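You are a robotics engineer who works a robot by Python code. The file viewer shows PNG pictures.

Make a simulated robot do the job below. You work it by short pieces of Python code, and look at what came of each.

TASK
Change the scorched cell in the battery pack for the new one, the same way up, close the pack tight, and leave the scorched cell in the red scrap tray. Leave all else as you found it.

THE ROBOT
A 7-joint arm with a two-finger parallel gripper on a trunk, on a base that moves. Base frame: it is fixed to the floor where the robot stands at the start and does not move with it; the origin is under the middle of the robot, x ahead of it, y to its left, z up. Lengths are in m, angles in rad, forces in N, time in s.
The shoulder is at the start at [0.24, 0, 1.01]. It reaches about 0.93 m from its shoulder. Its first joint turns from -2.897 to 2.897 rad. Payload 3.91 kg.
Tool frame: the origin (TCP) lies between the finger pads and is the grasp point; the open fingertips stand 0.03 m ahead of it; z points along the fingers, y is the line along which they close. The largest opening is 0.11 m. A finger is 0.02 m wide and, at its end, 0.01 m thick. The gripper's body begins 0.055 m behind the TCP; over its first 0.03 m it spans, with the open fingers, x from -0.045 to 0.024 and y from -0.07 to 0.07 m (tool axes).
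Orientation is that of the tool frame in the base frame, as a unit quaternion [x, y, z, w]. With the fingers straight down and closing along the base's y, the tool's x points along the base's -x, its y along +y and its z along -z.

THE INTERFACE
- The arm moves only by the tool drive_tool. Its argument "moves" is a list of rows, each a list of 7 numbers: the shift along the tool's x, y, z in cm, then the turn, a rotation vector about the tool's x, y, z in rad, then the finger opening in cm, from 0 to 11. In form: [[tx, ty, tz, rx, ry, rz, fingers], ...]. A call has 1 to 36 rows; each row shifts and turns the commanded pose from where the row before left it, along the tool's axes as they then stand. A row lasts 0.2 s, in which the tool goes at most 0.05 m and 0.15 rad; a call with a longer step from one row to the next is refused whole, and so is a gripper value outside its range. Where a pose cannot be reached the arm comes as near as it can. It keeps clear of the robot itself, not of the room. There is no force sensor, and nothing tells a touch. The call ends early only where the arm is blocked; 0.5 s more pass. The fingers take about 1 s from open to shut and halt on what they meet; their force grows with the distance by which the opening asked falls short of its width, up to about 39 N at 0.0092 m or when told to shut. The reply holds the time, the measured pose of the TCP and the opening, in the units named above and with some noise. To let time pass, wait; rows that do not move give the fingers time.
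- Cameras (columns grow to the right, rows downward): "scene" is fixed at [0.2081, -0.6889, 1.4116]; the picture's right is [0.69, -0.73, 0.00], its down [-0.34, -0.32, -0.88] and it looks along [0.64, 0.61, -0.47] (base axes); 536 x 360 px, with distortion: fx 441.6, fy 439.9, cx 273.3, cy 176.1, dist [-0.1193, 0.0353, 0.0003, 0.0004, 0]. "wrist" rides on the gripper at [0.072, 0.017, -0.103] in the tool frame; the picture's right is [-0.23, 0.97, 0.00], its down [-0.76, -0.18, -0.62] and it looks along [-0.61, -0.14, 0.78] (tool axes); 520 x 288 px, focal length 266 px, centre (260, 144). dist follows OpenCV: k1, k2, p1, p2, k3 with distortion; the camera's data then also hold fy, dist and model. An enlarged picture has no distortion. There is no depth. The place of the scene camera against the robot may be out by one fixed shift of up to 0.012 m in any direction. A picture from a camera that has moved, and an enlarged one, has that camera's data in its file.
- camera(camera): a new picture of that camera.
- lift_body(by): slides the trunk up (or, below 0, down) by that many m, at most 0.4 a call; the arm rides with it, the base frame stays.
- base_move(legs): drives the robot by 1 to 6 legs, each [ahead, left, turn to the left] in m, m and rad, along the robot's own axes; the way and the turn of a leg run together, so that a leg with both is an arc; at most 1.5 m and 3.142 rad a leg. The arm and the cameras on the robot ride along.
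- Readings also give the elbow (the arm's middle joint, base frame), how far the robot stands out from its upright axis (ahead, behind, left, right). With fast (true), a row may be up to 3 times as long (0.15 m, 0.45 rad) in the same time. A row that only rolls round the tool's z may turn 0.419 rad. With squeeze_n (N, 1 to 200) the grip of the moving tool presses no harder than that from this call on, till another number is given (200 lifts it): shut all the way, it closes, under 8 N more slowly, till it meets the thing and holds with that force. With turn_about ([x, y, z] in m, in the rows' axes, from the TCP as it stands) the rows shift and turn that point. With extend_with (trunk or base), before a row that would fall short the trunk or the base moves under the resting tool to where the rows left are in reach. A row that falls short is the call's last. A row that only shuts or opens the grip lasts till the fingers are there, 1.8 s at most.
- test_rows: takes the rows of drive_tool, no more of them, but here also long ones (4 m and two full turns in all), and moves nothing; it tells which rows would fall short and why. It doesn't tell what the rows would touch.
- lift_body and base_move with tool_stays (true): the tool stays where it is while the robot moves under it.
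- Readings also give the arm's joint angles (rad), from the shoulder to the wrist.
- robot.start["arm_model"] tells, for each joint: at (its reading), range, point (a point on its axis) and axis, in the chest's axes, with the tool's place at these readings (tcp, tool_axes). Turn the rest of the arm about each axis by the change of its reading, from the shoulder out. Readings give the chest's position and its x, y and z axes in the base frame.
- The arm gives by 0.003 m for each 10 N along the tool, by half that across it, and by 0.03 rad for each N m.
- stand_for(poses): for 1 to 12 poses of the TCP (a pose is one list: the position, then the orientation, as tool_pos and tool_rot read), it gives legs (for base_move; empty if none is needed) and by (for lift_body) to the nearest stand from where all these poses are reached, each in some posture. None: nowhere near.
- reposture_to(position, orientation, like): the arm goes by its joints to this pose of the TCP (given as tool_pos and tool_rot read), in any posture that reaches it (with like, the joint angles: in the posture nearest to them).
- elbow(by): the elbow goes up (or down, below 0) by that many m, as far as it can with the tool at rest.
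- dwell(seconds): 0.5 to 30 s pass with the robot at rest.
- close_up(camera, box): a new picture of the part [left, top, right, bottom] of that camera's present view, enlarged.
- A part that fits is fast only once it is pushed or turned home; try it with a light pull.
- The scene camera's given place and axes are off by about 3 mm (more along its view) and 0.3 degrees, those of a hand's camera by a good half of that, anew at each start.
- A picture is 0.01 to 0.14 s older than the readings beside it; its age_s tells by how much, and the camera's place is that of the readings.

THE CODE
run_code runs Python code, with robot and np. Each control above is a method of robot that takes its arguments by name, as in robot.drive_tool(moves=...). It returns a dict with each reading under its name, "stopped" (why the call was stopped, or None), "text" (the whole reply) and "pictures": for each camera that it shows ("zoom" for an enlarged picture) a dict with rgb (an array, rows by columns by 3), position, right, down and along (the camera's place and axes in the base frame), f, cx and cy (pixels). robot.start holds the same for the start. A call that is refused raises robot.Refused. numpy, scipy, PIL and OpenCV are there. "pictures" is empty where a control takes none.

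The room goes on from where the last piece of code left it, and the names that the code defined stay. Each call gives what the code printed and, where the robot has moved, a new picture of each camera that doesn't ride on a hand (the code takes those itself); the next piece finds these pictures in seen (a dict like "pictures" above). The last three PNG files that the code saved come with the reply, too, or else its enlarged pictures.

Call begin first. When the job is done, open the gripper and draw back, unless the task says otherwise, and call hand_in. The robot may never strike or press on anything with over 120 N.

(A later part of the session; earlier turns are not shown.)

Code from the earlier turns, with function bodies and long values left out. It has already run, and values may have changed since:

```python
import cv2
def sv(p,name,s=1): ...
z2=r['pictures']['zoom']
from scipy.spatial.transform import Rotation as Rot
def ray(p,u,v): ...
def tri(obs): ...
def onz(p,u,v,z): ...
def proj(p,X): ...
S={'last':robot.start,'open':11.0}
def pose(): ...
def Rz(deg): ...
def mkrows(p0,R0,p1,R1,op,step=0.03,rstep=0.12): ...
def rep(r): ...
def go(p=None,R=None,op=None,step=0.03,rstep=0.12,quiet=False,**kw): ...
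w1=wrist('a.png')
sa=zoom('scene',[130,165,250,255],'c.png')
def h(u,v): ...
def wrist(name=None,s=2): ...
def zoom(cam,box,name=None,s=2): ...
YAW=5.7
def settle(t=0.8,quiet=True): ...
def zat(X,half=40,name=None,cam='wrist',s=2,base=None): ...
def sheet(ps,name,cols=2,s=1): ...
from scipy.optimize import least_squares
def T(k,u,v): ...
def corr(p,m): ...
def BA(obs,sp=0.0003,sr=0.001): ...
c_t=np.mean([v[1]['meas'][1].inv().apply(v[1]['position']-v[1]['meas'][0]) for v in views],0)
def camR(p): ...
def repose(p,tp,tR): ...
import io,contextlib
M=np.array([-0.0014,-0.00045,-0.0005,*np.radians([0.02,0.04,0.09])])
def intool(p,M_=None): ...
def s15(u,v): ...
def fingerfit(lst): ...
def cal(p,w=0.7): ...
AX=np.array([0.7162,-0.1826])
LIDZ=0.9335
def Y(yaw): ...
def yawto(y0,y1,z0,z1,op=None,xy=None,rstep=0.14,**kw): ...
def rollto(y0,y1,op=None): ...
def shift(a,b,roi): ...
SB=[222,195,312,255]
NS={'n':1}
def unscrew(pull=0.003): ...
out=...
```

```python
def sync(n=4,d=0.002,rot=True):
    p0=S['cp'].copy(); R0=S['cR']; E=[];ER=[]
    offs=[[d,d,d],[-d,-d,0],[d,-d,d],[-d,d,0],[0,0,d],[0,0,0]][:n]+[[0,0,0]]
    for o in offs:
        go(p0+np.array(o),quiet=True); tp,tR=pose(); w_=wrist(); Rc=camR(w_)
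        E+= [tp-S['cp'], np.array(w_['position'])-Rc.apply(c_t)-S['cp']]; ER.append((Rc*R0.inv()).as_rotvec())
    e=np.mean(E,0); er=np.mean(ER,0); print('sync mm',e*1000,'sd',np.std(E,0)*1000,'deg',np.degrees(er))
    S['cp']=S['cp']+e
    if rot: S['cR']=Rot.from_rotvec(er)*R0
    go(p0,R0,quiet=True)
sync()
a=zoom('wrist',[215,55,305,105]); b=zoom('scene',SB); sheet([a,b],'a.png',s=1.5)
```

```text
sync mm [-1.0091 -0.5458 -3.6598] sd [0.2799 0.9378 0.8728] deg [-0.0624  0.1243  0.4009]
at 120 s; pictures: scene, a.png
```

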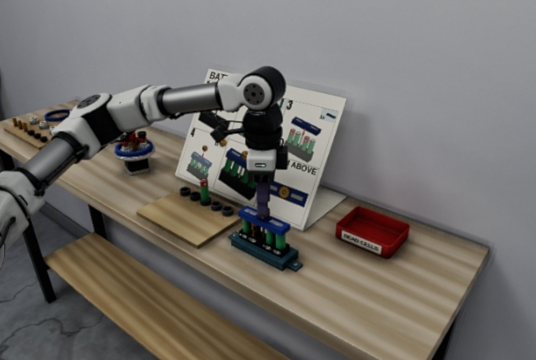

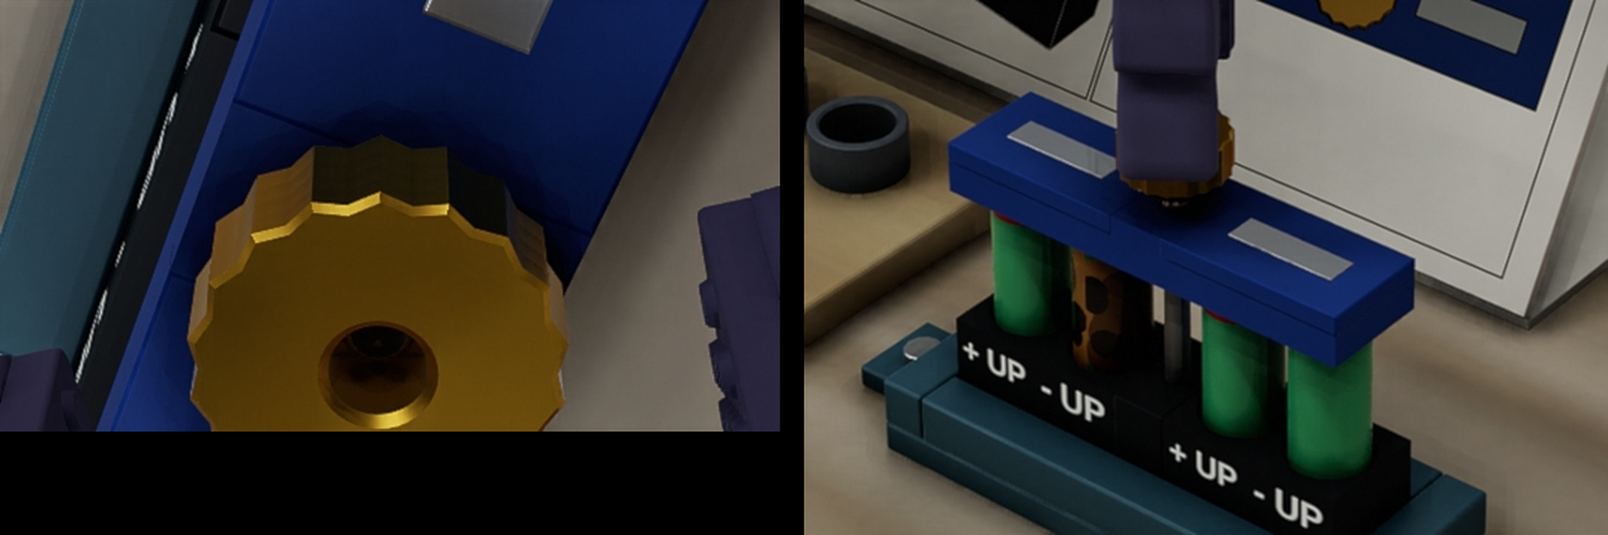

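```python
def rollsync(y0,y1,z,n=4):
    E=[];ER=[]; ys=np.linspace(y0,y1,n+1)
    for i in range(n):
        with contextlib.redirect_stdout(io.StringIO()): rollto(ys[i],ys[i+1])
        if S['last']['stopped']: raise RuntimeError(S['last']['text'])
        tp,tR=pose(); w_=wrist(); Rc=camR(w_)
        E+=[tp-S['cp'],np.array(w_['position'])-Rc.apply(c_t)-S['cp']]; ER.append((Rc*S['cR'].inv()).as_rotvec())
    e=np.mean(E,0); er=np.mean(ER,0); print('rollsync',e*1000,np.degrees(er))
    S['cp']=S['cp']+0.8*e; S['cR']=Rot.from_rotvec(0.6*er)*S['cR']; go([*AX,z],Y(y1),quiet=True)
NS['z']=0.970
def unscrew(pull=0.003):
    z=NS['z']
    go(op=0,quiet=True,squeeze_n=25); 
    yawto(-50,270,z,z+0.0009)
    if S['last']['stopped']: raise RuntimeError()
    a=zoom('scene',SB)
    go(S['cp']+[0,0,pull],quiet=True); settle(0.5,False)
    b=zoom('scene',SB); wb_=zoom('wrist',[215,85,305,135])
    sh=shift(a,b,(300,130,385,215)); sn=shift(a,b,(243,55,285,115)); NS['n']+=1; print('stroke',NS['n'],'lid shift px',sh,'nut',sn,'z',S['cp'][2])
    free=(sn[1]-sh[1])<-2.5
    NS['z']+=0.0009
    if not free:
        go(S['cp']-[0,0,pull*0.6],quiet=True); go(op=4.0,quiet=True); rollsync(270,-50,NS['z'])
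    return free,b,wb_
go([*AX,NS['z']],step=0.01)
out=[]
for i in range(2):
    free,*ims=unscrew(); out+=ims
    if free: break
sheet(out,'a.png',cols=2)
```

```text
t 121.1 pos [ 0.7173 -0.1831  0.9698] err mm [ 1.1 -0.5 -0.2] rot err deg [-0.06  0.15  0.1 ] open 0.04 stop None q [-0.489, 1.768, 1.33, 1.663, 1.344, 1.787, 2.791]
t 131.1 pos [ 0.7165 -0.1821  0.9697] err mm [ 0.3  0.5 -1.2] rot err deg [ 0.08 -0.08 -0.16] open 0.0247 stop None q [-0.524, 1.997, 1.527, 1.667, 1.145, 1.573, -2.721]
t 132.0 pos [ 0.7161 -0.1831  0.9726] err mm [-0.1 -0.5 -1.3] rot err deg [ 0.08 -0.08 -0.16] open 0.0247 stop None q [-0.524, 2.0, 1.524, 1.663, 1.141, 1.576, -2.719]
stroke 5 lid shift px (-0.17, 0.07, 1.0) nut (-0.14, -7.6, 0.97) z 0.9739
at 132 s; pictures: scene, a.png
```

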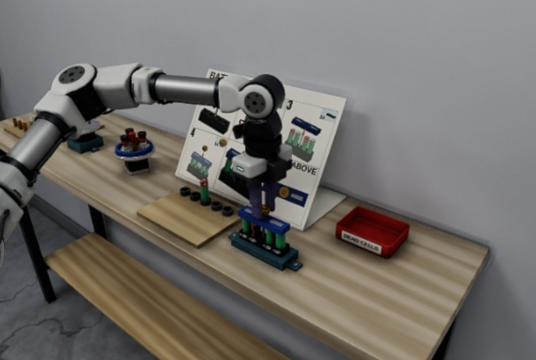

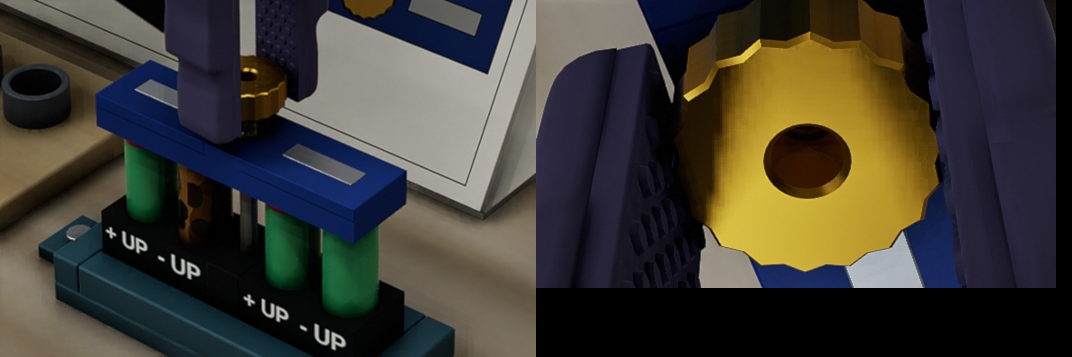

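```python
go(S['cp']+[0,0,0.012],step=0.004); a=zoom('scene',SB)
go(S['cp']+[0,0,0.03],step=0.015)
rollto(270,YAW); settle(0.5); b=zoom('scene',[222,175,312,235]); nh=zoom('wrist',[215,85,305,135])
go([0.66,-0.04,1.03],Y(YAW)); settle(0.8); v1=wrist('b.png')
sheet([a,b,nh],'a.png')
```

```text
t 132.9 pos [ 0.7173 -0.1817  0.9848] err mm [ 1.1  0.9 -1.1] rot err deg [ 0.08 -0.24 -0.16] open 0.0247 stop None q [-0.518, 1.951, 1.454, 1.648, 1.185, 1.651, -2.737]
t 133.7 pos [ 0.7175 -0.1838  1.0158] err mm [ 1.3 -1.2 -0.1] rot err deg [ 0.08 -0.24 -0.16] open 0.0247 stop None q [-0.506, 1.99, 1.422, 1.6, 1.147, 1.695, -2.717]
t 137.4 pos [ 0.7177 -0.1819  1.0155] err mm [ 1.5  0.7 -0.4] rot err deg [ 0.14 -0.45 -0.2 ] open 0.0247 stop None q [-0.487, 1.888, 1.325, 1.602, 1.244, 1.796, 1.852]
t 139.5 pos [ 0.6613 -0.0395  1.0287] err mm [ 1.3  0.5 -1.3] rot err deg [-0.11 -0.01 -0.43] open 0.0247 stop None q [-0.929, 1.89, 1.192, 1.892, 1.136, 1.805, 1.972]
at 140 s; pictures: scene, b.png, a.png
```

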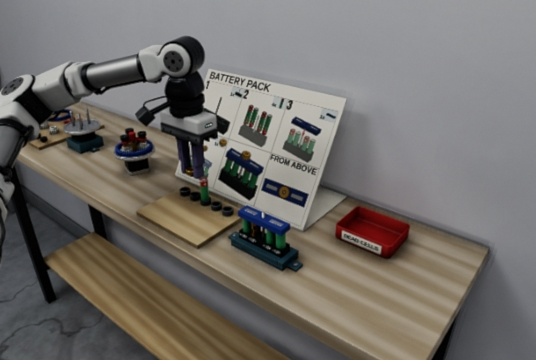

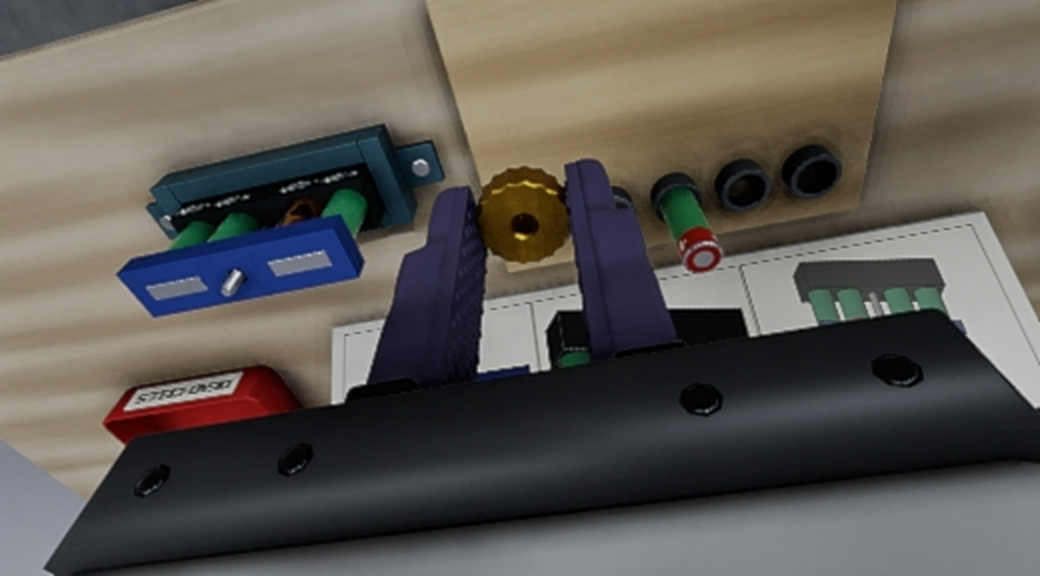

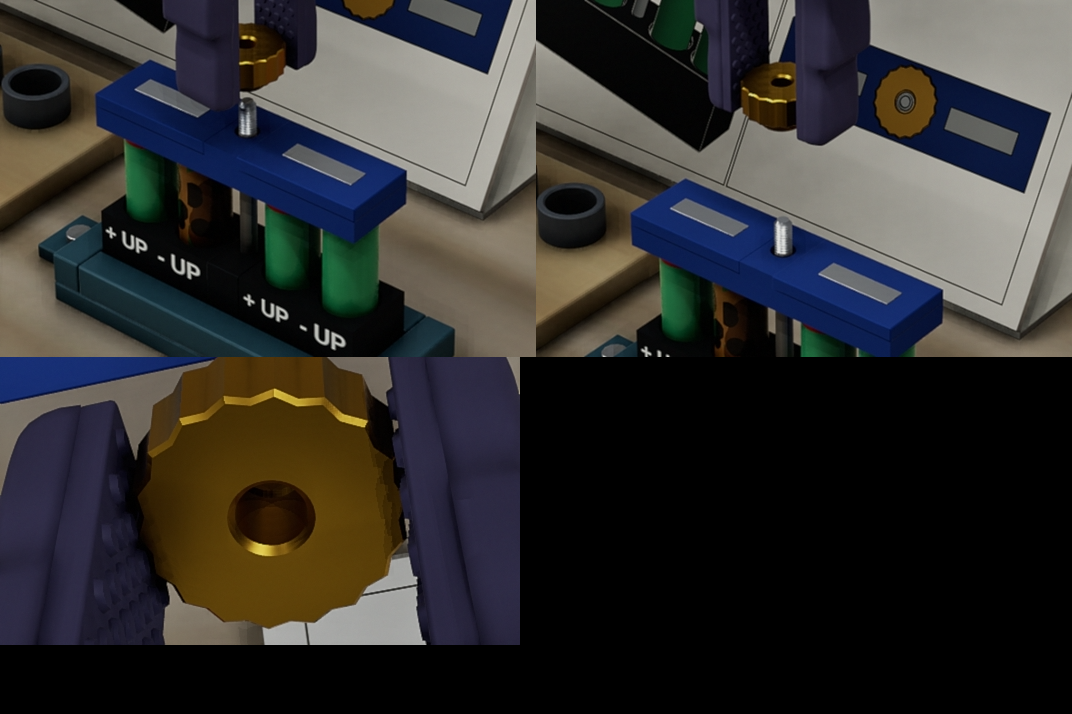

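```python
sync()
VV=[]
for p_,yw in [([0.66,-0.04,1.03],YAW),([0.69,0.10,1.01],YAW),([0.70,-0.06,1.0],YAW+40),([0.60,0.03,1.03],YAW)]:
    go(p_,Y(yw)); settle(0.6); VV.append((wrist(),zat([0.735,0.026,0.89],half=62)))
sheet([v[0] for v in VV],'a.png',s=1.5); sheet([v[1] for v in VV],'b.png',s=1.5)
```

```text
sync mm [ 0.2127  0.2598 -1.496 ] sd [0.6974 0.8073 0.7856] deg [-0.0345 -0.0006 -0.4824]
t 143.8 pos [ 0.6603 -0.0394  1.029 ] err mm [ 0.3  0.6 -1. ] rot err deg [0.   0.   0.03] open 0.0247 stop None q [-0.929, 1.892, 1.189, 1.892, 1.134, 1.808, 1.963]
t 145.9 pos [0.6903 0.1007 1.0097] err mm [ 0.3  0.7 -0.3] rot err deg [0.   0.   0.03] open 0.0247 stop None q [-1.168, 1.847, 1.25, 1.791, 1.22, 1.81, 2.33]
t 148.1 pos [ 0.6998 -0.0588  1.0008] err mm [-0.2  1.2  0.8] rot err deg [ 0.04 -0.11  0.56] open 0.0247 stop None q [-0.848, 1.948, 1.347, 1.798, 1.155, 1.689, 1.318]
t 150.3 pos [0.6019 0.0298 1.03  ] err mm [ 1.9 -0.2  0. ] rot err deg [-0.1  -0.35  0.14] open 0.0247 stop None q [-1.204, 1.861, 1.089, 2.08, 1.073, 1.819, 2.03]
at 151 s; pictures: scene, a.png, b.png
```

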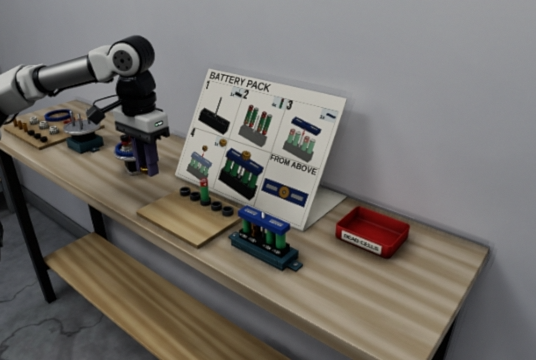

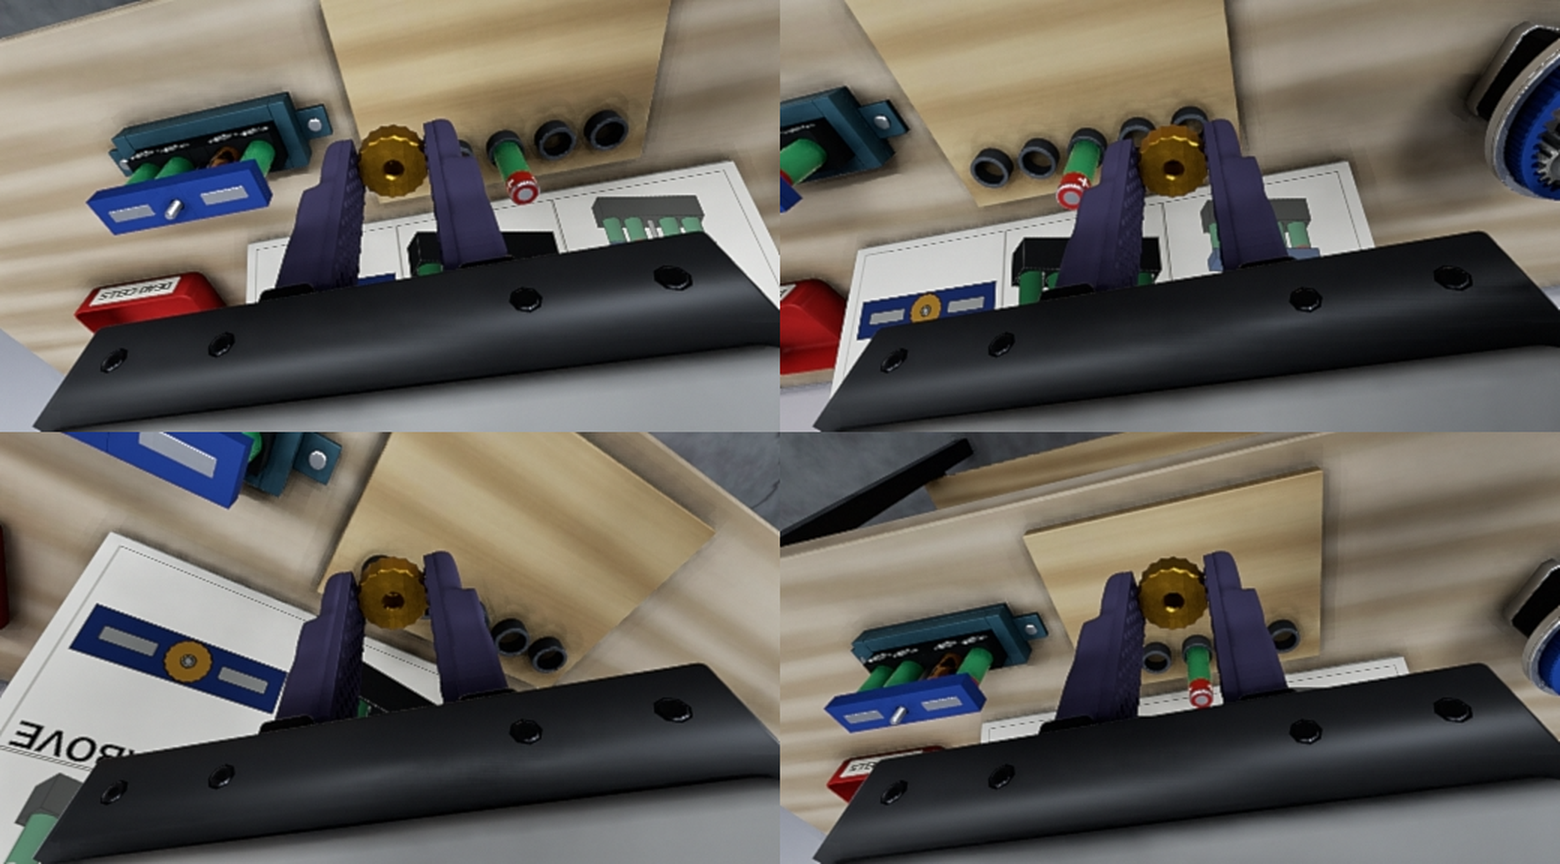

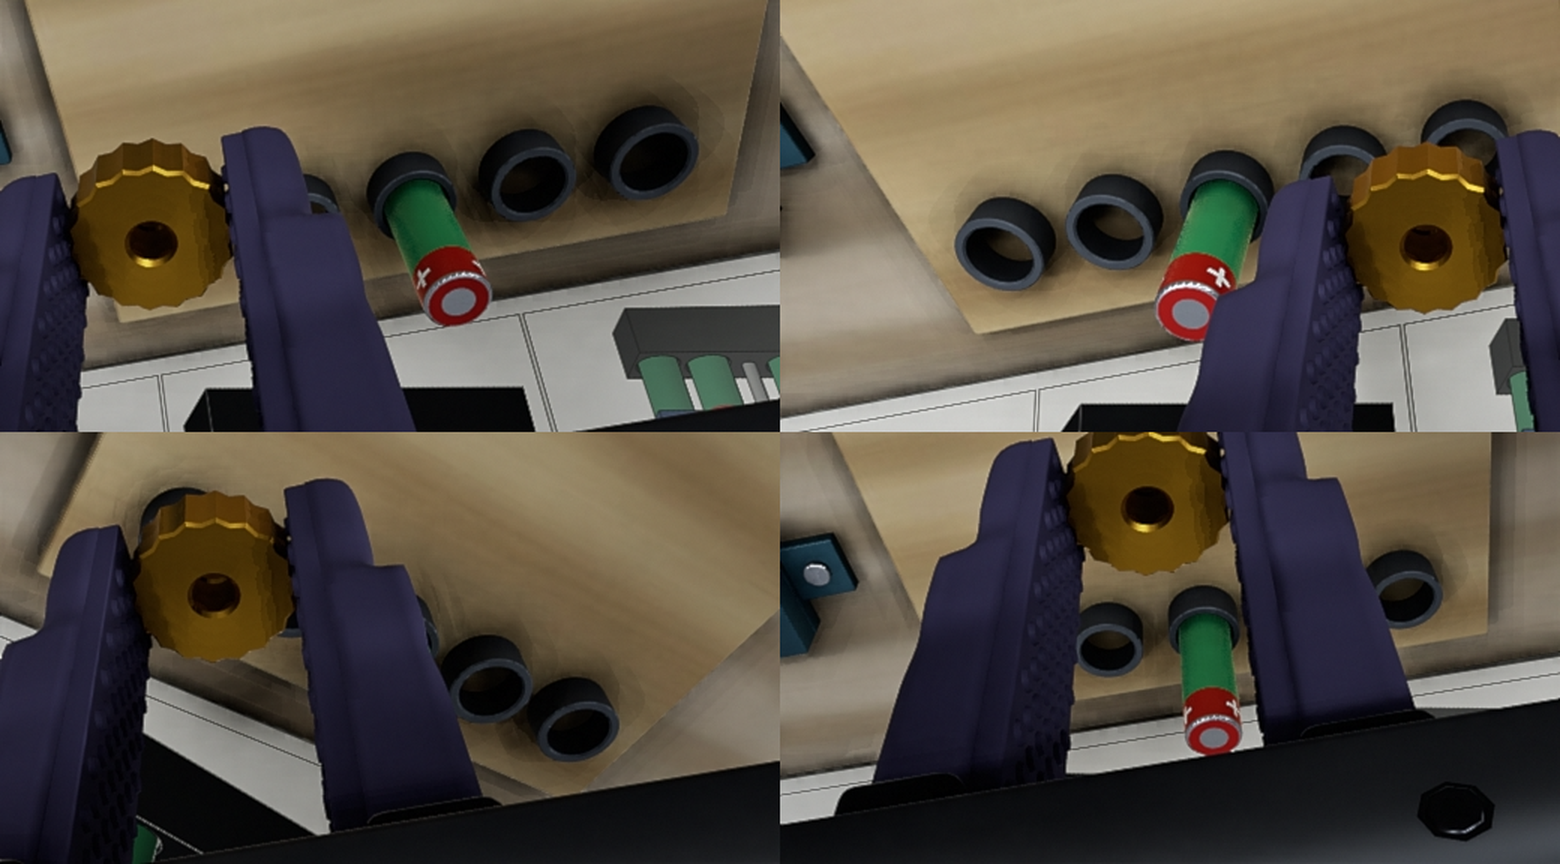

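```python
def T15(u,v): 
    k=int(u>=780)+2*int(v>=432); return k,s15(u-780*(k%2),v-432*(k//2))
def tz(pts,idx=1,VV_=None):
    V=VV if VV_ is None else VV_
    return tri([(cal(V[T15(*uv)[0]][idx]),*T15(*uv)[1]) for uv in pts])
G={}
for n,pts in dict(cell=[(458,302),(1191,313),(1213,737)],r2=[(1109,235),(1109,647)],r4=[(532,188),(490,690)],r5=[(653,165),(577,728),(1407,597)],wfr=[(121,322),(977,333),(40,571)],wfl=[(727,213),(1486,632),(575,797)]).items():
    X,e=tz(pts); G[n]=X; print(n,X,e*1000)
X,e=tz([(715,531),(1322,470)],0); print('wnl',X,e); G['wnl']=X
X,e=tz([(316,125),(880,122),(317,460),(1032,631)],0); print('bolt',X,e)
X,e=tz([(248,243),(860,250),(110,532),(983,720)],0); print('board br',X,e)
X,e=tz([(733,162),(1348,161),(1403,657)],0); print('board bl',X,e)
# scene camera correction
Bp=dict(nut=[0.7163,-0.1826,0.9483],bR=[0.7231,-0.2615,0.8586],bL=[0.7091,-0.1031,0.8575],fl=[0.698,-0.1295,0.9335],fr=[0.7075,-0.2384,0.9332],br=[0.7348,-0.236,0.9334],bl=[0.7251,-0.1268,0.9332])
so=[(z2,(242,82),Bp['nut']),(z2,(369,292),Bp['bR']),(z2,(129,174),Bp['bL']),(z2,(142,83),Bp['fl']),(z2,(312,159),Bp['fr']),(z2,(348,133),Bp['br']),(z2,(179,60),Bp['bl']),
 (sa,h(652,113),G['cell']),(sa,h(750,300),G['r2']),(sa,h(581,224),G['r4']),(sa,h(503,190),G['r5']),(sa,h(113,366),G['wnl']),(sa,h(517,159),G['wfl'])]
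s=least_squares(lambda m:np.concatenate([proj(corr(p,m),X)-uv for p,uv,X in so]+[m[:3]/0.008,m[3:]/0.006]),np.zeros(6),x_scale=0.001)
MS=s.x; print(MS,s.fun.round(1))
```

```text
cell [0.7415 0.0349 0.9256] [0.2249 0.5394 0.6649]
r2 [ 0.7449 -0.001   0.8732] [1.7377 1.7377]
r4 [0.7403 0.0719 0.8709] [0.7804 0.7804]
r5 [0.7376 0.1091 0.8688] [1.3503 1.0379 0.3136]
wfr [ 0.7848 -0.066   0.8602] [0.3791 0.5213 0.2194]
wfl [0.7654 0.1425 0.8593] [0.9509 0.3291 1.2147]
wnl [0.6087 0.1293 0.8548] [0.0001 0.0001]
bolt [ 0.7088 -0.1038  0.8577] [0.001  0.0011 0.0012 0.0014]
board br [ 0.8241 -0.1999  0.849 ] [0.0008 0.0021 0.0015 0.0026]
board bl [0.7838 0.221  0.8543] [0.0007 0.0005 0.0008]
[ 0.0006  0.0006  0.0014 -0.004  -0.0016 -0.0066] [ 0.3 -0.3 -1.7 -0.9  0.6 -1.3  0.7 -2.2  1.2  1.5 -0.1  1.5 -1.1 -1.1 -0.5 -1.4 -0.4  1.5  1.8  1.8  1.   2.3 -1.1  1.5 -0.7 -2.9  0.1  0.1  0.2
 -0.7 -0.3 -1.1]
at 151 s; pictures: none, as the robot has not moved
```

```python
TZ=0.850
print('corner',onz(corr(w1,M),*h(68,181),TZ),'edge',onz(corr(w1,M),*h(670,0),TZ))
sc=corr(seen['scene'],MS)
for uv in [(489,249),(337,236),(387,259),(408,238)]: print(uv,onz(sc,*uv,TZ))
NUTP=np.array([0.70,-0.34])
go([0.66,-0.2,1.03],Y(YAW),quiet=True); go([*NUTP,1.0],quiet=True); go([*NUTP,0.90],step=0.025); sync(n=3)
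a=zoom('scene',[270,230,360,290])
go([*NUTP,0.886],step=0.007); b=zoom('scene',[270,230,360,290])
go([*NUTP,0.884]); c=zoom('scene',[270,230,360,290]); go([*NUTP,0.8825]); d=zoom('scene',[270,230,360,290]); sheet([a,b,c,d],'a.png')
```

```text
corner [ 0.6494 -0.5558  0.85  ] edge [ 0.63   -0.1106  0.85  ]
(489, 249) [ 1.0455 -0.5227  0.85  ]
(337, 236) [ 0.8626 -0.2591  0.85  ]
(387, 259) [ 0.8685 -0.3793  0.85  ]
(408, 238) [ 0.9621 -0.3752  0.85  ]
t 155.5 pos [ 0.702  -0.34    0.9003] err mm [2.  0.  0.3] rot err deg [ 0.23 -0.1   0.37] open 0.0247 stop None q [-0.11, 1.815, 1.599, 1.468, 1.328, 1.571, 1.682]
sync mm [ 2.9394 -0.0125  0.1558] sd [0.6338 1.0102 0.7665] deg [ 0.1844 -0.1084  0.2385]
t 159.0 pos [ 0.6994 -0.3401  0.8868] err mm [-0.6 -0.1  0.8] rot err deg [ 0.23 -0.1   0.26] open 0.0247 stop None q [-0.115, 1.799, 1.611, 1.492, 1.342, 1.553, 1.669]
t 159.6 pos [ 0.6989 -0.3399  0.8841] err mm [-1.1  0.1  0.1] rot err deg [ 0.23 -0.1   0.37] open 0.0247 stop None q [-0.115, 1.796, 1.614, 1.492, 1.344, 1.548, 1.669]
t 159.9 pos [ 0.6996 -0.3396  0.8831] err mm [-0.4  0.4  0.6] rot err deg [ 0.23 -0.1   0.37] open 0.0247 stop None q [-0.117, 1.796, 1.616, 1.494, 1.346, 1.546, 1.669]
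at 160 s; pictures: scene, a.png
```

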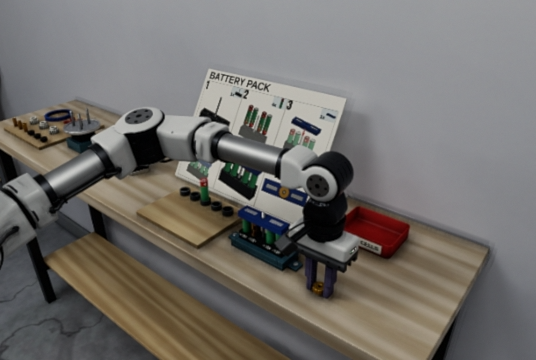

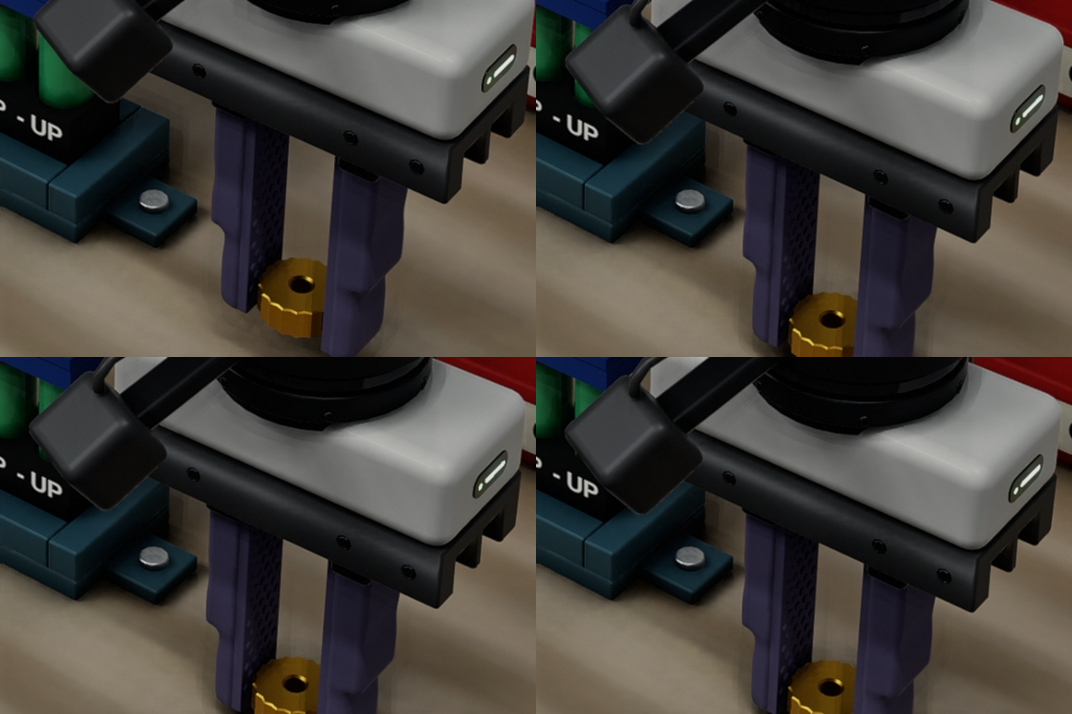

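```python
B2=[275,260,365,320]
ims=[zoom('scene',B2)]
for z in [0.8815,0.8805]:
    go([*NUTP,z]); ims.append(zoom('scene',B2)); print(shift(ims[-2],ims[-1],(225,120,290,200)))
sheet(ims,'a.png')
```

```text
t 160.4 pos [ 0.6996 -0.3396  0.8826] err mm [-0.4  0.4  1.1] rot err deg [ 0.13 -0.22  0.37] open 0.0247 stop None q [-0.117, 1.794, 1.616, 1.494, 1.347, 1.546, 1.667]
(0.01, 2.04, 1.0)
t 160.7 pos [ 0.6996 -0.3396  0.8826] err mm [-0.4  0.4  2.1] rot err deg [ 0.13 -0.22  0.37] open 0.0247 stop None q [-0.117, 1.794, 1.616, 1.494, 1.347, 1.546, 1.667]
(-0.02, 0.01, 1.0)
at 161 s; pictures: scene, a.png
```

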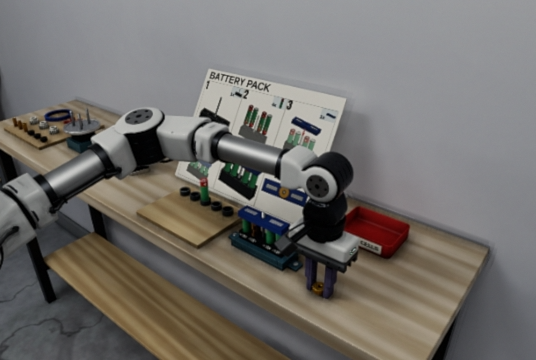

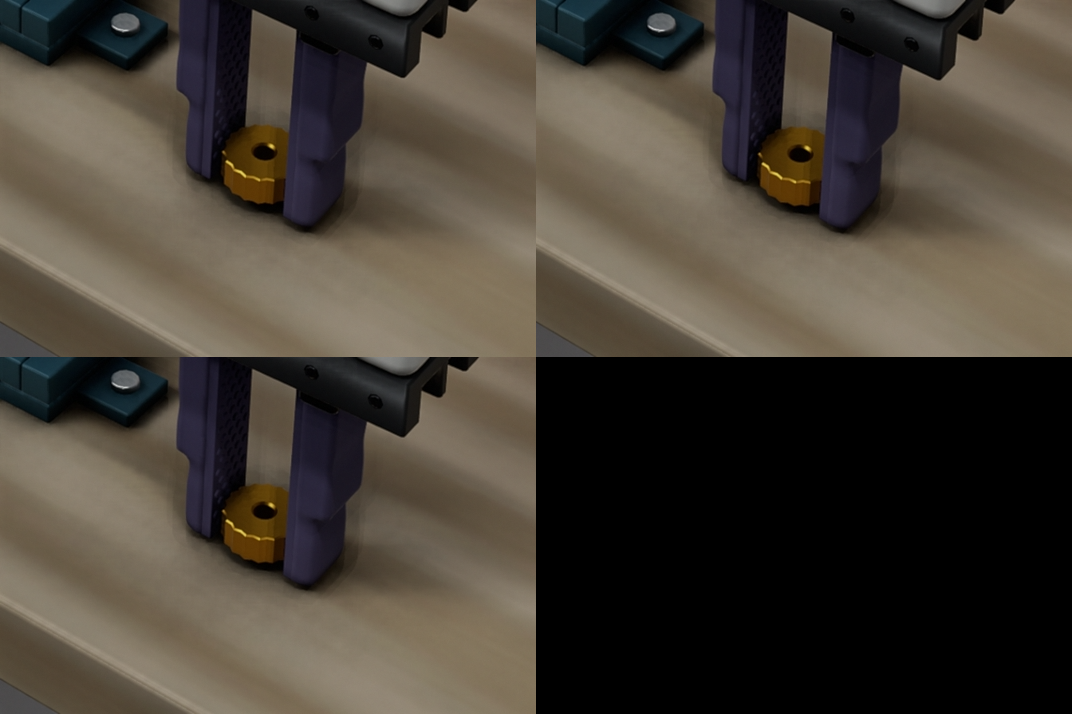

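```python
go([*NUTP,0.8815],quiet=True); go(op=4.5); go([*NUTP,0.92],step=0.015); a=zoom('scene',B2); nutview=wrist()
go([*NUTP,1.01],quiet=True); go([*AX,1.01],Y(YAW+90),op=5.0); sync()
go([*AX,0.99]); settle(0.5); b=zoom('wrist',[130,0,390,144],'b.png'); sheet([a,nutview],'a.png'); lidv=b
```

```text
t 162.1 pos [ 0.7001 -0.3397  0.8826] err mm [0.1 0.3 1.1] rot err deg [-0.24  0.22  0.37] open 0.045 stop None q [-0.119, 1.791, 1.613, 1.491, 1.344, 1.545, 1.672]
t 163.1 pos [ 0.6984 -0.3392  0.9197] err mm [-1.6  0.8 -0.3] rot err deg [-0.23  0.1   0.37] open 0.045 stop None q [-0.115, 1.836, 1.571, 1.463, 1.302, 1.597, 1.684]
t 167.3 pos [ 0.7146 -0.183   1.0107] err mm [-1.6 -0.4  0.7] rot err deg [-0.32 -0.18 -0.02] open 0.05 stop None q [-0.517, 1.979, 1.415, 1.616, 1.152, 1.688, 0.312]
sync mm [-0.795  -0.0839 -0.7965] sd [0.7279 0.9504 0.7724] deg [-0.3709 -0.0335 -0.1684]
t 171.3 pos [ 0.7164 -0.1815  0.9898] err mm [ 0.2  1.1 -0.2] rot err deg [0.32 0.02 0.3 ] open 0.05 stop None q [-0.513, 1.96, 1.447, 1.639, 1.176, 1.665, 0.297]
at 172 s; pictures: scene, b.png, a.png
```

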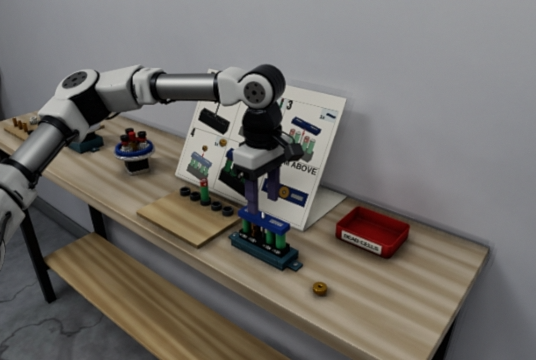

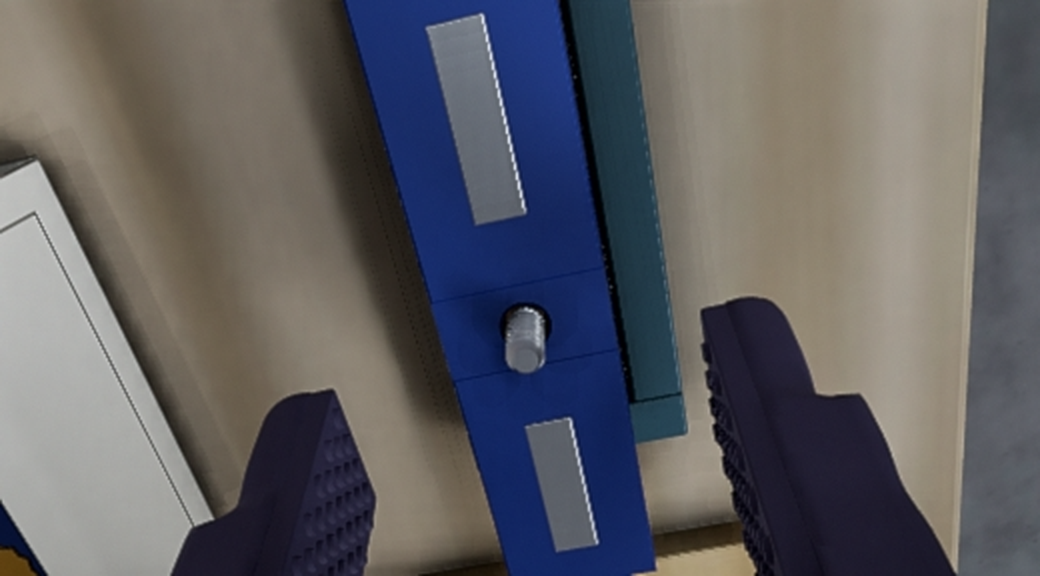

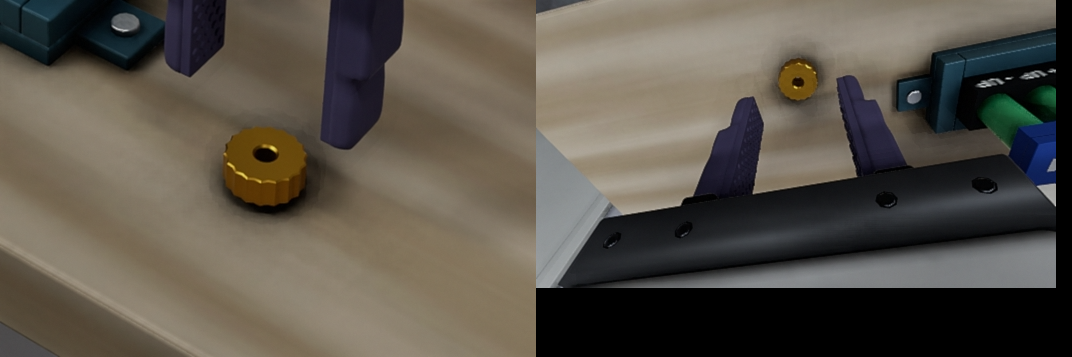

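```python
q=cal(lidv)
print('rod',onz(q,*h(526,358),0.9456),'hole',onz(q,*h(526,325),LIDZ))
for a_,b_ in [((345,0),(510,575)),((558,0),(656,570))]:
    A=onz(q,*h(*a_),LIDZ);B=onz(q,*h(*b_),LIDZ); print(A,B,np.degrees(np.arctan2(*(B-A)[[1,0]])))
```

```text
rod [ 0.7162 -0.183   0.9456] hole [ 0.7162 -0.1826  0.9335]
[ 0.7346 -0.232   0.9335] [ 0.7254 -0.1317  0.9335] 95.27460628104522
[ 0.7064 -0.2286  0.9335] [ 0.6976 -0.1295  0.9335] 95.11906738340465
at 172 s; pictures: none, as the robot has not moved
```

```python
PY=95.2
go([*AX,0.9535],Y(PY),step=0.015); l0=zoom('wrist',[160,50,400,183])
go(op=0,squeeze_n=20); settle(0.5); l1=zoom('wrist',[160,50,400,183]); s1=zoom('scene',SB)
go(S['cp']+[0,0,0.008],step=0.002); l2=zoom('wrist',[160,50,400,183]); s2=zoom('scene',SB)
sheet([l0,l1,s1,s2],'a.png')
```

```text
t 172.7 pos [ 0.7146 -0.1808  0.9537] err mm [-1.6  1.8  0.2] rot err deg [0.49 0.02 0.39] open 0.05 stop None q [-0.522, 1.916, 1.489, 1.691, 1.222, 1.613, 0.284]
t 174.3 pos [ 0.7148 -0.181   0.9535] err mm [-1.4  1.6  0. ] rot err deg [ 0.41 -0.06  0.39] open 0.0278 stop None q [-0.522, 1.916, 1.489, 1.691, 1.223, 1.613, 0.284]
t 176.0 pos [ 0.7155 -0.1833  0.9616] err mm [-0.7 -0.7  0.1] rot err deg [ 0.41 -0.06  0.39] open 0.0278 stop None q [-0.52, 1.925, 1.478, 1.679, 1.213, 1.625, 0.29]
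at 176 s; pictures: scene, a.png
```

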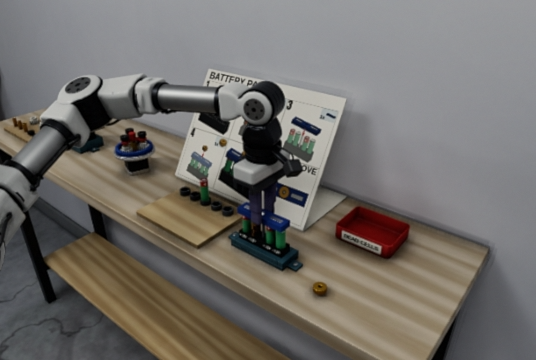

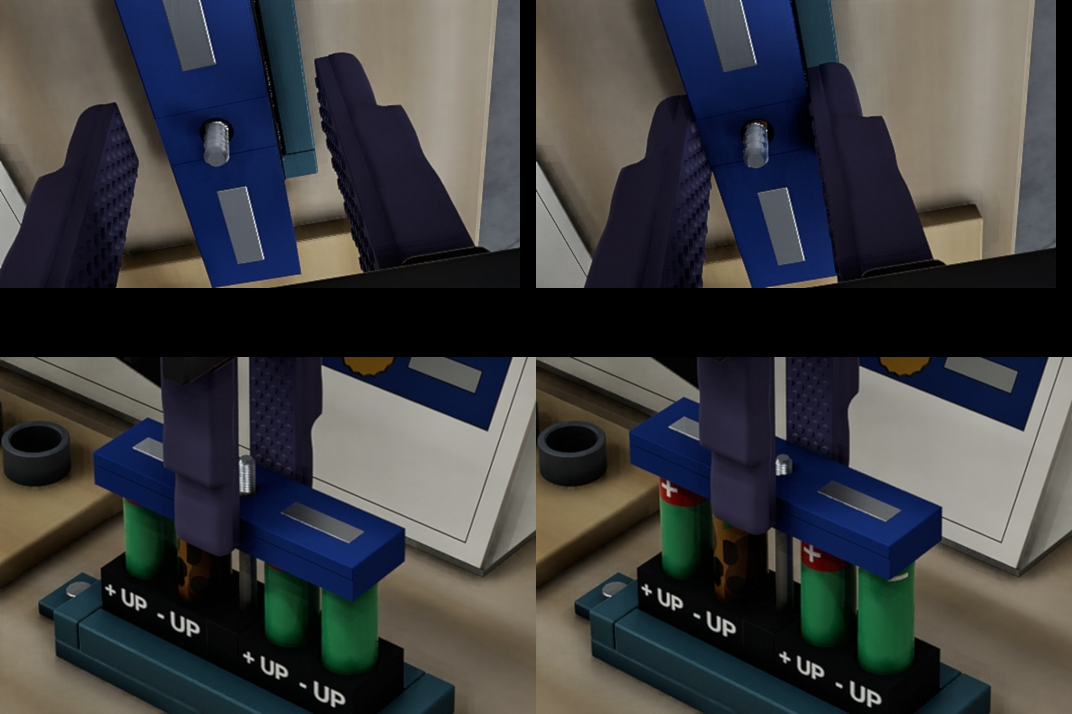

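```python
go(S['cp']+[0,0,0.02],step=0.004); go(S['cp']+[0,0,0.03],step=0.015); s3=zoom('scene',[215,165,325,275]); sv(s3,'b.png',2); l3=zoom('wrist',[160,50,400,183])
LIDP=np.array([0.735,-0.44])
go([*LIDP,1.01]); go([*LIDP,0.90],step=0.025); sync(n=3,rot=False)
B3=[325,270,415,330]
go([*LIDP,0.886],step=0.007)
ims=[zoom('scene',B3)]
for z in [0.8845,0.883]:
    go([*LIDP,z]); ims.append(zoom('scene',B3)); print(shift(ims[-2],ims[-1],(200,120,330,240)))
sheet(ims+[l3],'a.png')
```

```text
t 177.2 pos [ 0.7154 -0.1826  0.9824] err mm [-0.8  0.   0.9] rot err deg [ 0.41 -0.06  0.39] open 0.0278 stop None q [-0.517, 1.95, 1.454, 1.653, 1.187, 1.655, 0.3]
t 178.0 pos [ 0.716  -0.1809  1.0135] err mm [-0.2  1.7  2. ] rot err deg [0.49 0.02 0.39] open 0.0278 stop None q [-0.51, 1.986, 1.417, 1.606, 1.152, 1.702, 0.321]
t 180.5 pos [ 0.7355 -0.4388  1.0095] err mm [ 0.5  1.2 -0.5] rot err deg [ 0.41 -0.06  0.39] open 0.0278 stop None q [0.326, 1.925, 1.648, 0.766, 1.272, 1.778, 0.365]
t 181.9 pos [ 0.7357 -0.4393  0.8989] err mm [ 0.7  0.7 -1.1] rot err deg [ 0.41 -0.06  0.48] open 0.0278 stop None q [0.237, 1.794, 1.691, 0.974, 1.325, 1.604, 0.271]
sync mm [ 0.9425  0.5729 -1.9692] sd [0.371  0.4257 0.6106] deg [ 0.3918 -0.1347  0.3432]
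t 185.7 pos [ 0.7353 -0.439   0.8871] err mm [0.3 1.  1.1] rot err deg [ 0.41 -0.06  0.39] open 0.0278 stop None q [0.237, 1.778, 1.696, 0.981, 1.333, 1.59, 0.269]
t 186.1 pos [ 0.735  -0.4398  0.8861] err mm [0.  0.2 1.6] rot err deg [ 0.41 -0.06  0.39] open 0.0278 stop None q [0.237, 1.777, 1.698, 0.983, 1.333, 1.588, 0.267]
(-0.85, 2.93, 1.0)
t 186.7 pos [ 0.7353 -0.439   0.8836] err mm [0.3 1.  0.6] rot err deg [ 0.41 -0.06  0.39] open 0.0278 stop None q [0.236, 1.775, 1.698, 0.984, 1.335, 1.585, 0.267]
(-0.29, 5.04, 0.99)
at 187 s; pictures: scene, b.png, a.png
```

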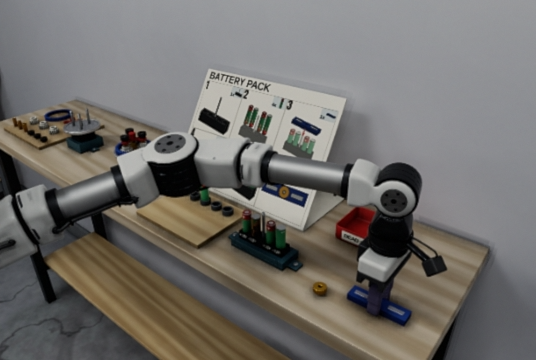

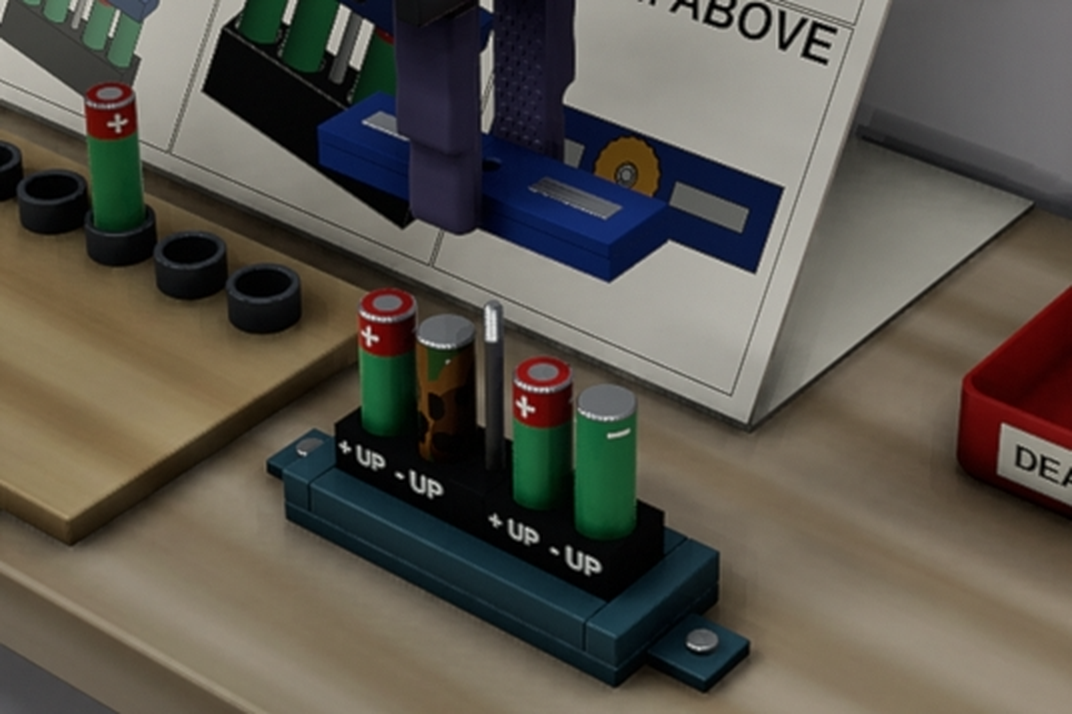

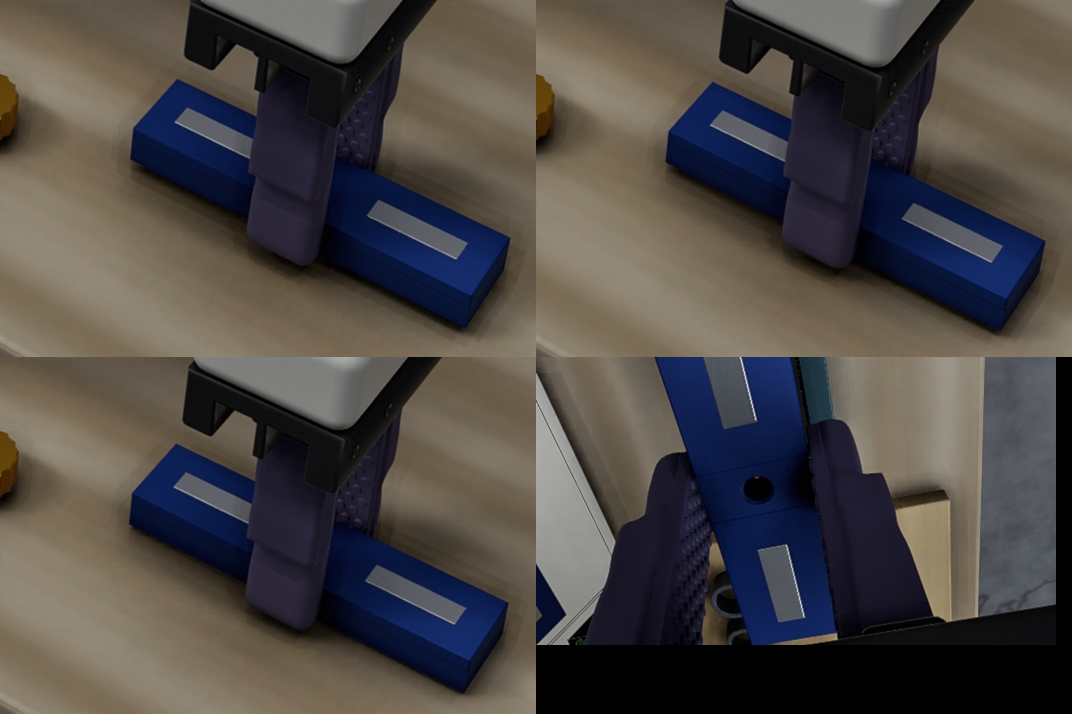

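```python
def touch(box,roi,zmin,dz=0.001,thr=0.6):
    prev=zoom('scene',box); still=0
    while S['cp'][2]-dz>=zmin-1e-6:
        go(S['cp']-[0,0,dz],quiet=True); cur=zoom('scene',box); sh=shift(prev,cur,roi); prev=cur
        print(round(S['cp'][2],4),S['last']['tool_pos'],sh)
        if abs(sh[1])<thr: return True,cur
    return False,prev
ok,im=touch(B3,(200,120,330,240),0.879); print(ok)
if ok:
    go(S['cp']+[0,0,0.0007],quiet=True); LIDREL=S['cp'].copy(); go(op=5.0); im2=zoom('wrist',[160,50,400,183]); go([*LIDP,0.93],step=0.015); im3=zoom('scene',B3)
    sheet([im,im3,im2],'a.png')
```

```text
0.882 [0.7353, -0.4399, 0.8817] (-0.05, 2.92, 0.99)
0.881 [0.7354, -0.4398, 0.8817] (0.23, 0.74, 0.99)
0.88 [0.7354, -0.4399, 0.8817] (0.07, -0.05, 1.0)
True
t 188.9 pos [ 0.7364 -0.4395  0.881 ] err mm [1.4 0.5 0.3] rot err deg [ 0.25 -0.07  0.31] open 0.0499 stop None q [0.234, 1.772, 1.7, 0.988, 1.335, 1.581, 0.265]
t 190.1 pos [ 0.7343 -0.4396  0.9321] err mm [-0.7  0.4  2.1] rot err deg [ 0.25 -0.07  0.31] open 0.0499 stop None q [0.255, 1.833, 1.669, 0.93, 1.306, 1.655, 0.291]
at 190 s; pictures: scene, a.png
```

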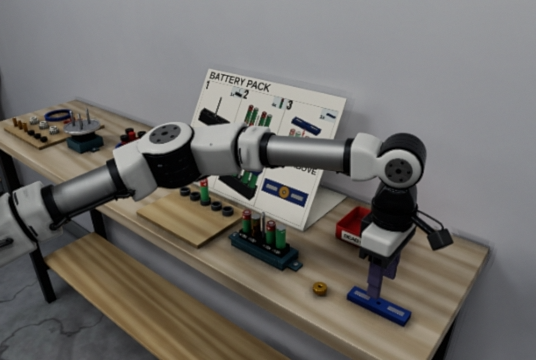

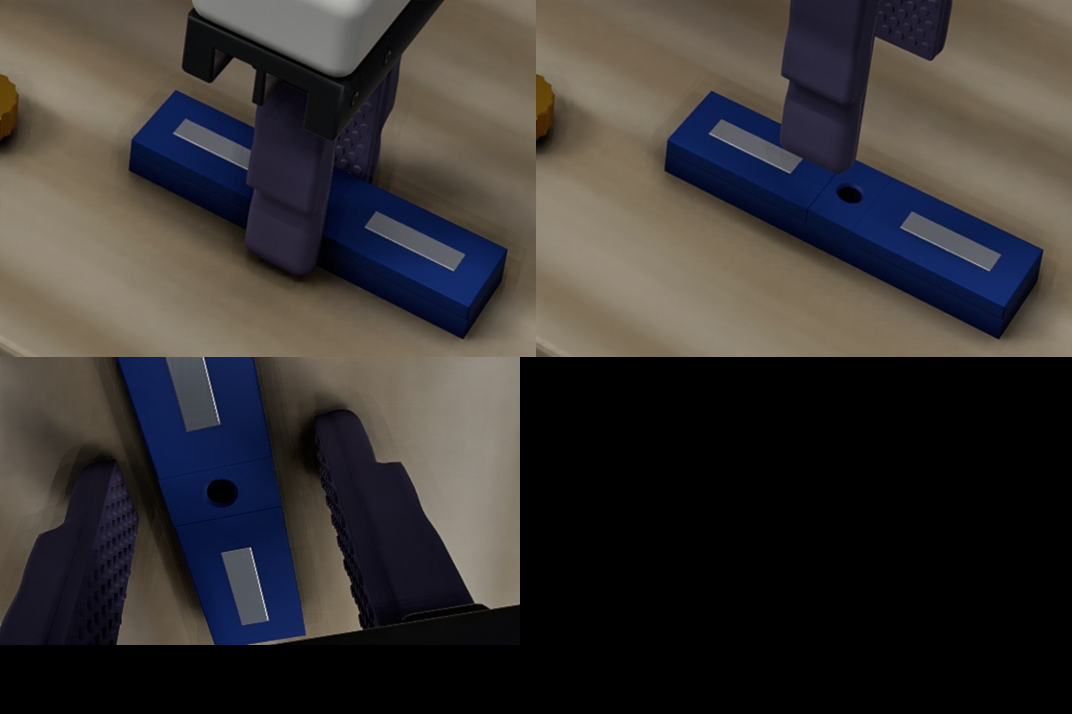

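```python
go([*LIDP,1.01],quiet=True)
U=np.array([np.cos(np.radians(PY)),np.sin(np.radians(PY))])
C2=AX+0.02*U
go([*C2,1.0],Y(PY),op=3.2); sync(rot=True)
CV=[]
for yw,z in [(PY,0.985),(PY-90,0.985),(PY+90,0.985),(PY+180,0.985)]:
    go([*C2,z],Y(yw),op=6,rstep=0.14) if abs(yw-PY)<91 and yw<PY+1 else None
    if yw>PY+1: rollto(prevy,yw)
    prevy=yw; settle(0.6); CV.append((None,zat([*C2,0.925],half=40)))
sheet([v[1] for v in CV],'a.png',s=1.5)
```

```text
t 193.6 pos [ 0.7136 -0.1609  0.9996] err mm [-0.7873  1.7823 -0.4   ] rot err deg [ 0.17 -0.15  0.23] open 0.0316 stop None q [-0.571, 1.963, 1.414, 1.667, 1.166, 1.679, 0.328]
sync mm [-0.6618 -0.4702  0.6507] sd [0.4863 0.7207 0.8216] deg [ 0.1964 -0.1358  0.2259]
t 197.5 pos [ 0.7136 -0.1625  0.9864] err mm [-0.7873  0.1823  1.4   ] rot err deg [-0.08  0.08 -0.09] open 0.0597 stop None q [-0.569, 1.944, 1.431, 1.677, 1.183, 1.662, 0.33]
t 200.9 pos [ 0.7152 -0.163   0.9858] err mm [ 0.8127 -0.3177  0.8   ] rot err deg [-0.01  0.11 -0.16] open 0.0597 stop None q [-0.55, 1.85, 1.347, 1.674, 1.264, 1.754, 1.868]
t 204.2 pos [ 0.7157 -0.1627  0.9859] err mm [ 1.3127 -0.0177  0.9   ] rot err deg [-0.01  0.11  0.19] open 0.0597 stop None q [-0.571, 1.974, 1.461, 1.674, 1.155, 1.634, -1.232]
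t 206.4 pos [ 0.7141 -0.1622  0.9864] err mm [-0.2873  0.4823  1.4   ] rot err deg [0.15 0.33 0.07] open 0.0597 stop None q [-0.572, 1.99, 1.473, 1.676, 1.141, 1.621, -2.796]
at 207 s; pictures: scene, a.png
```

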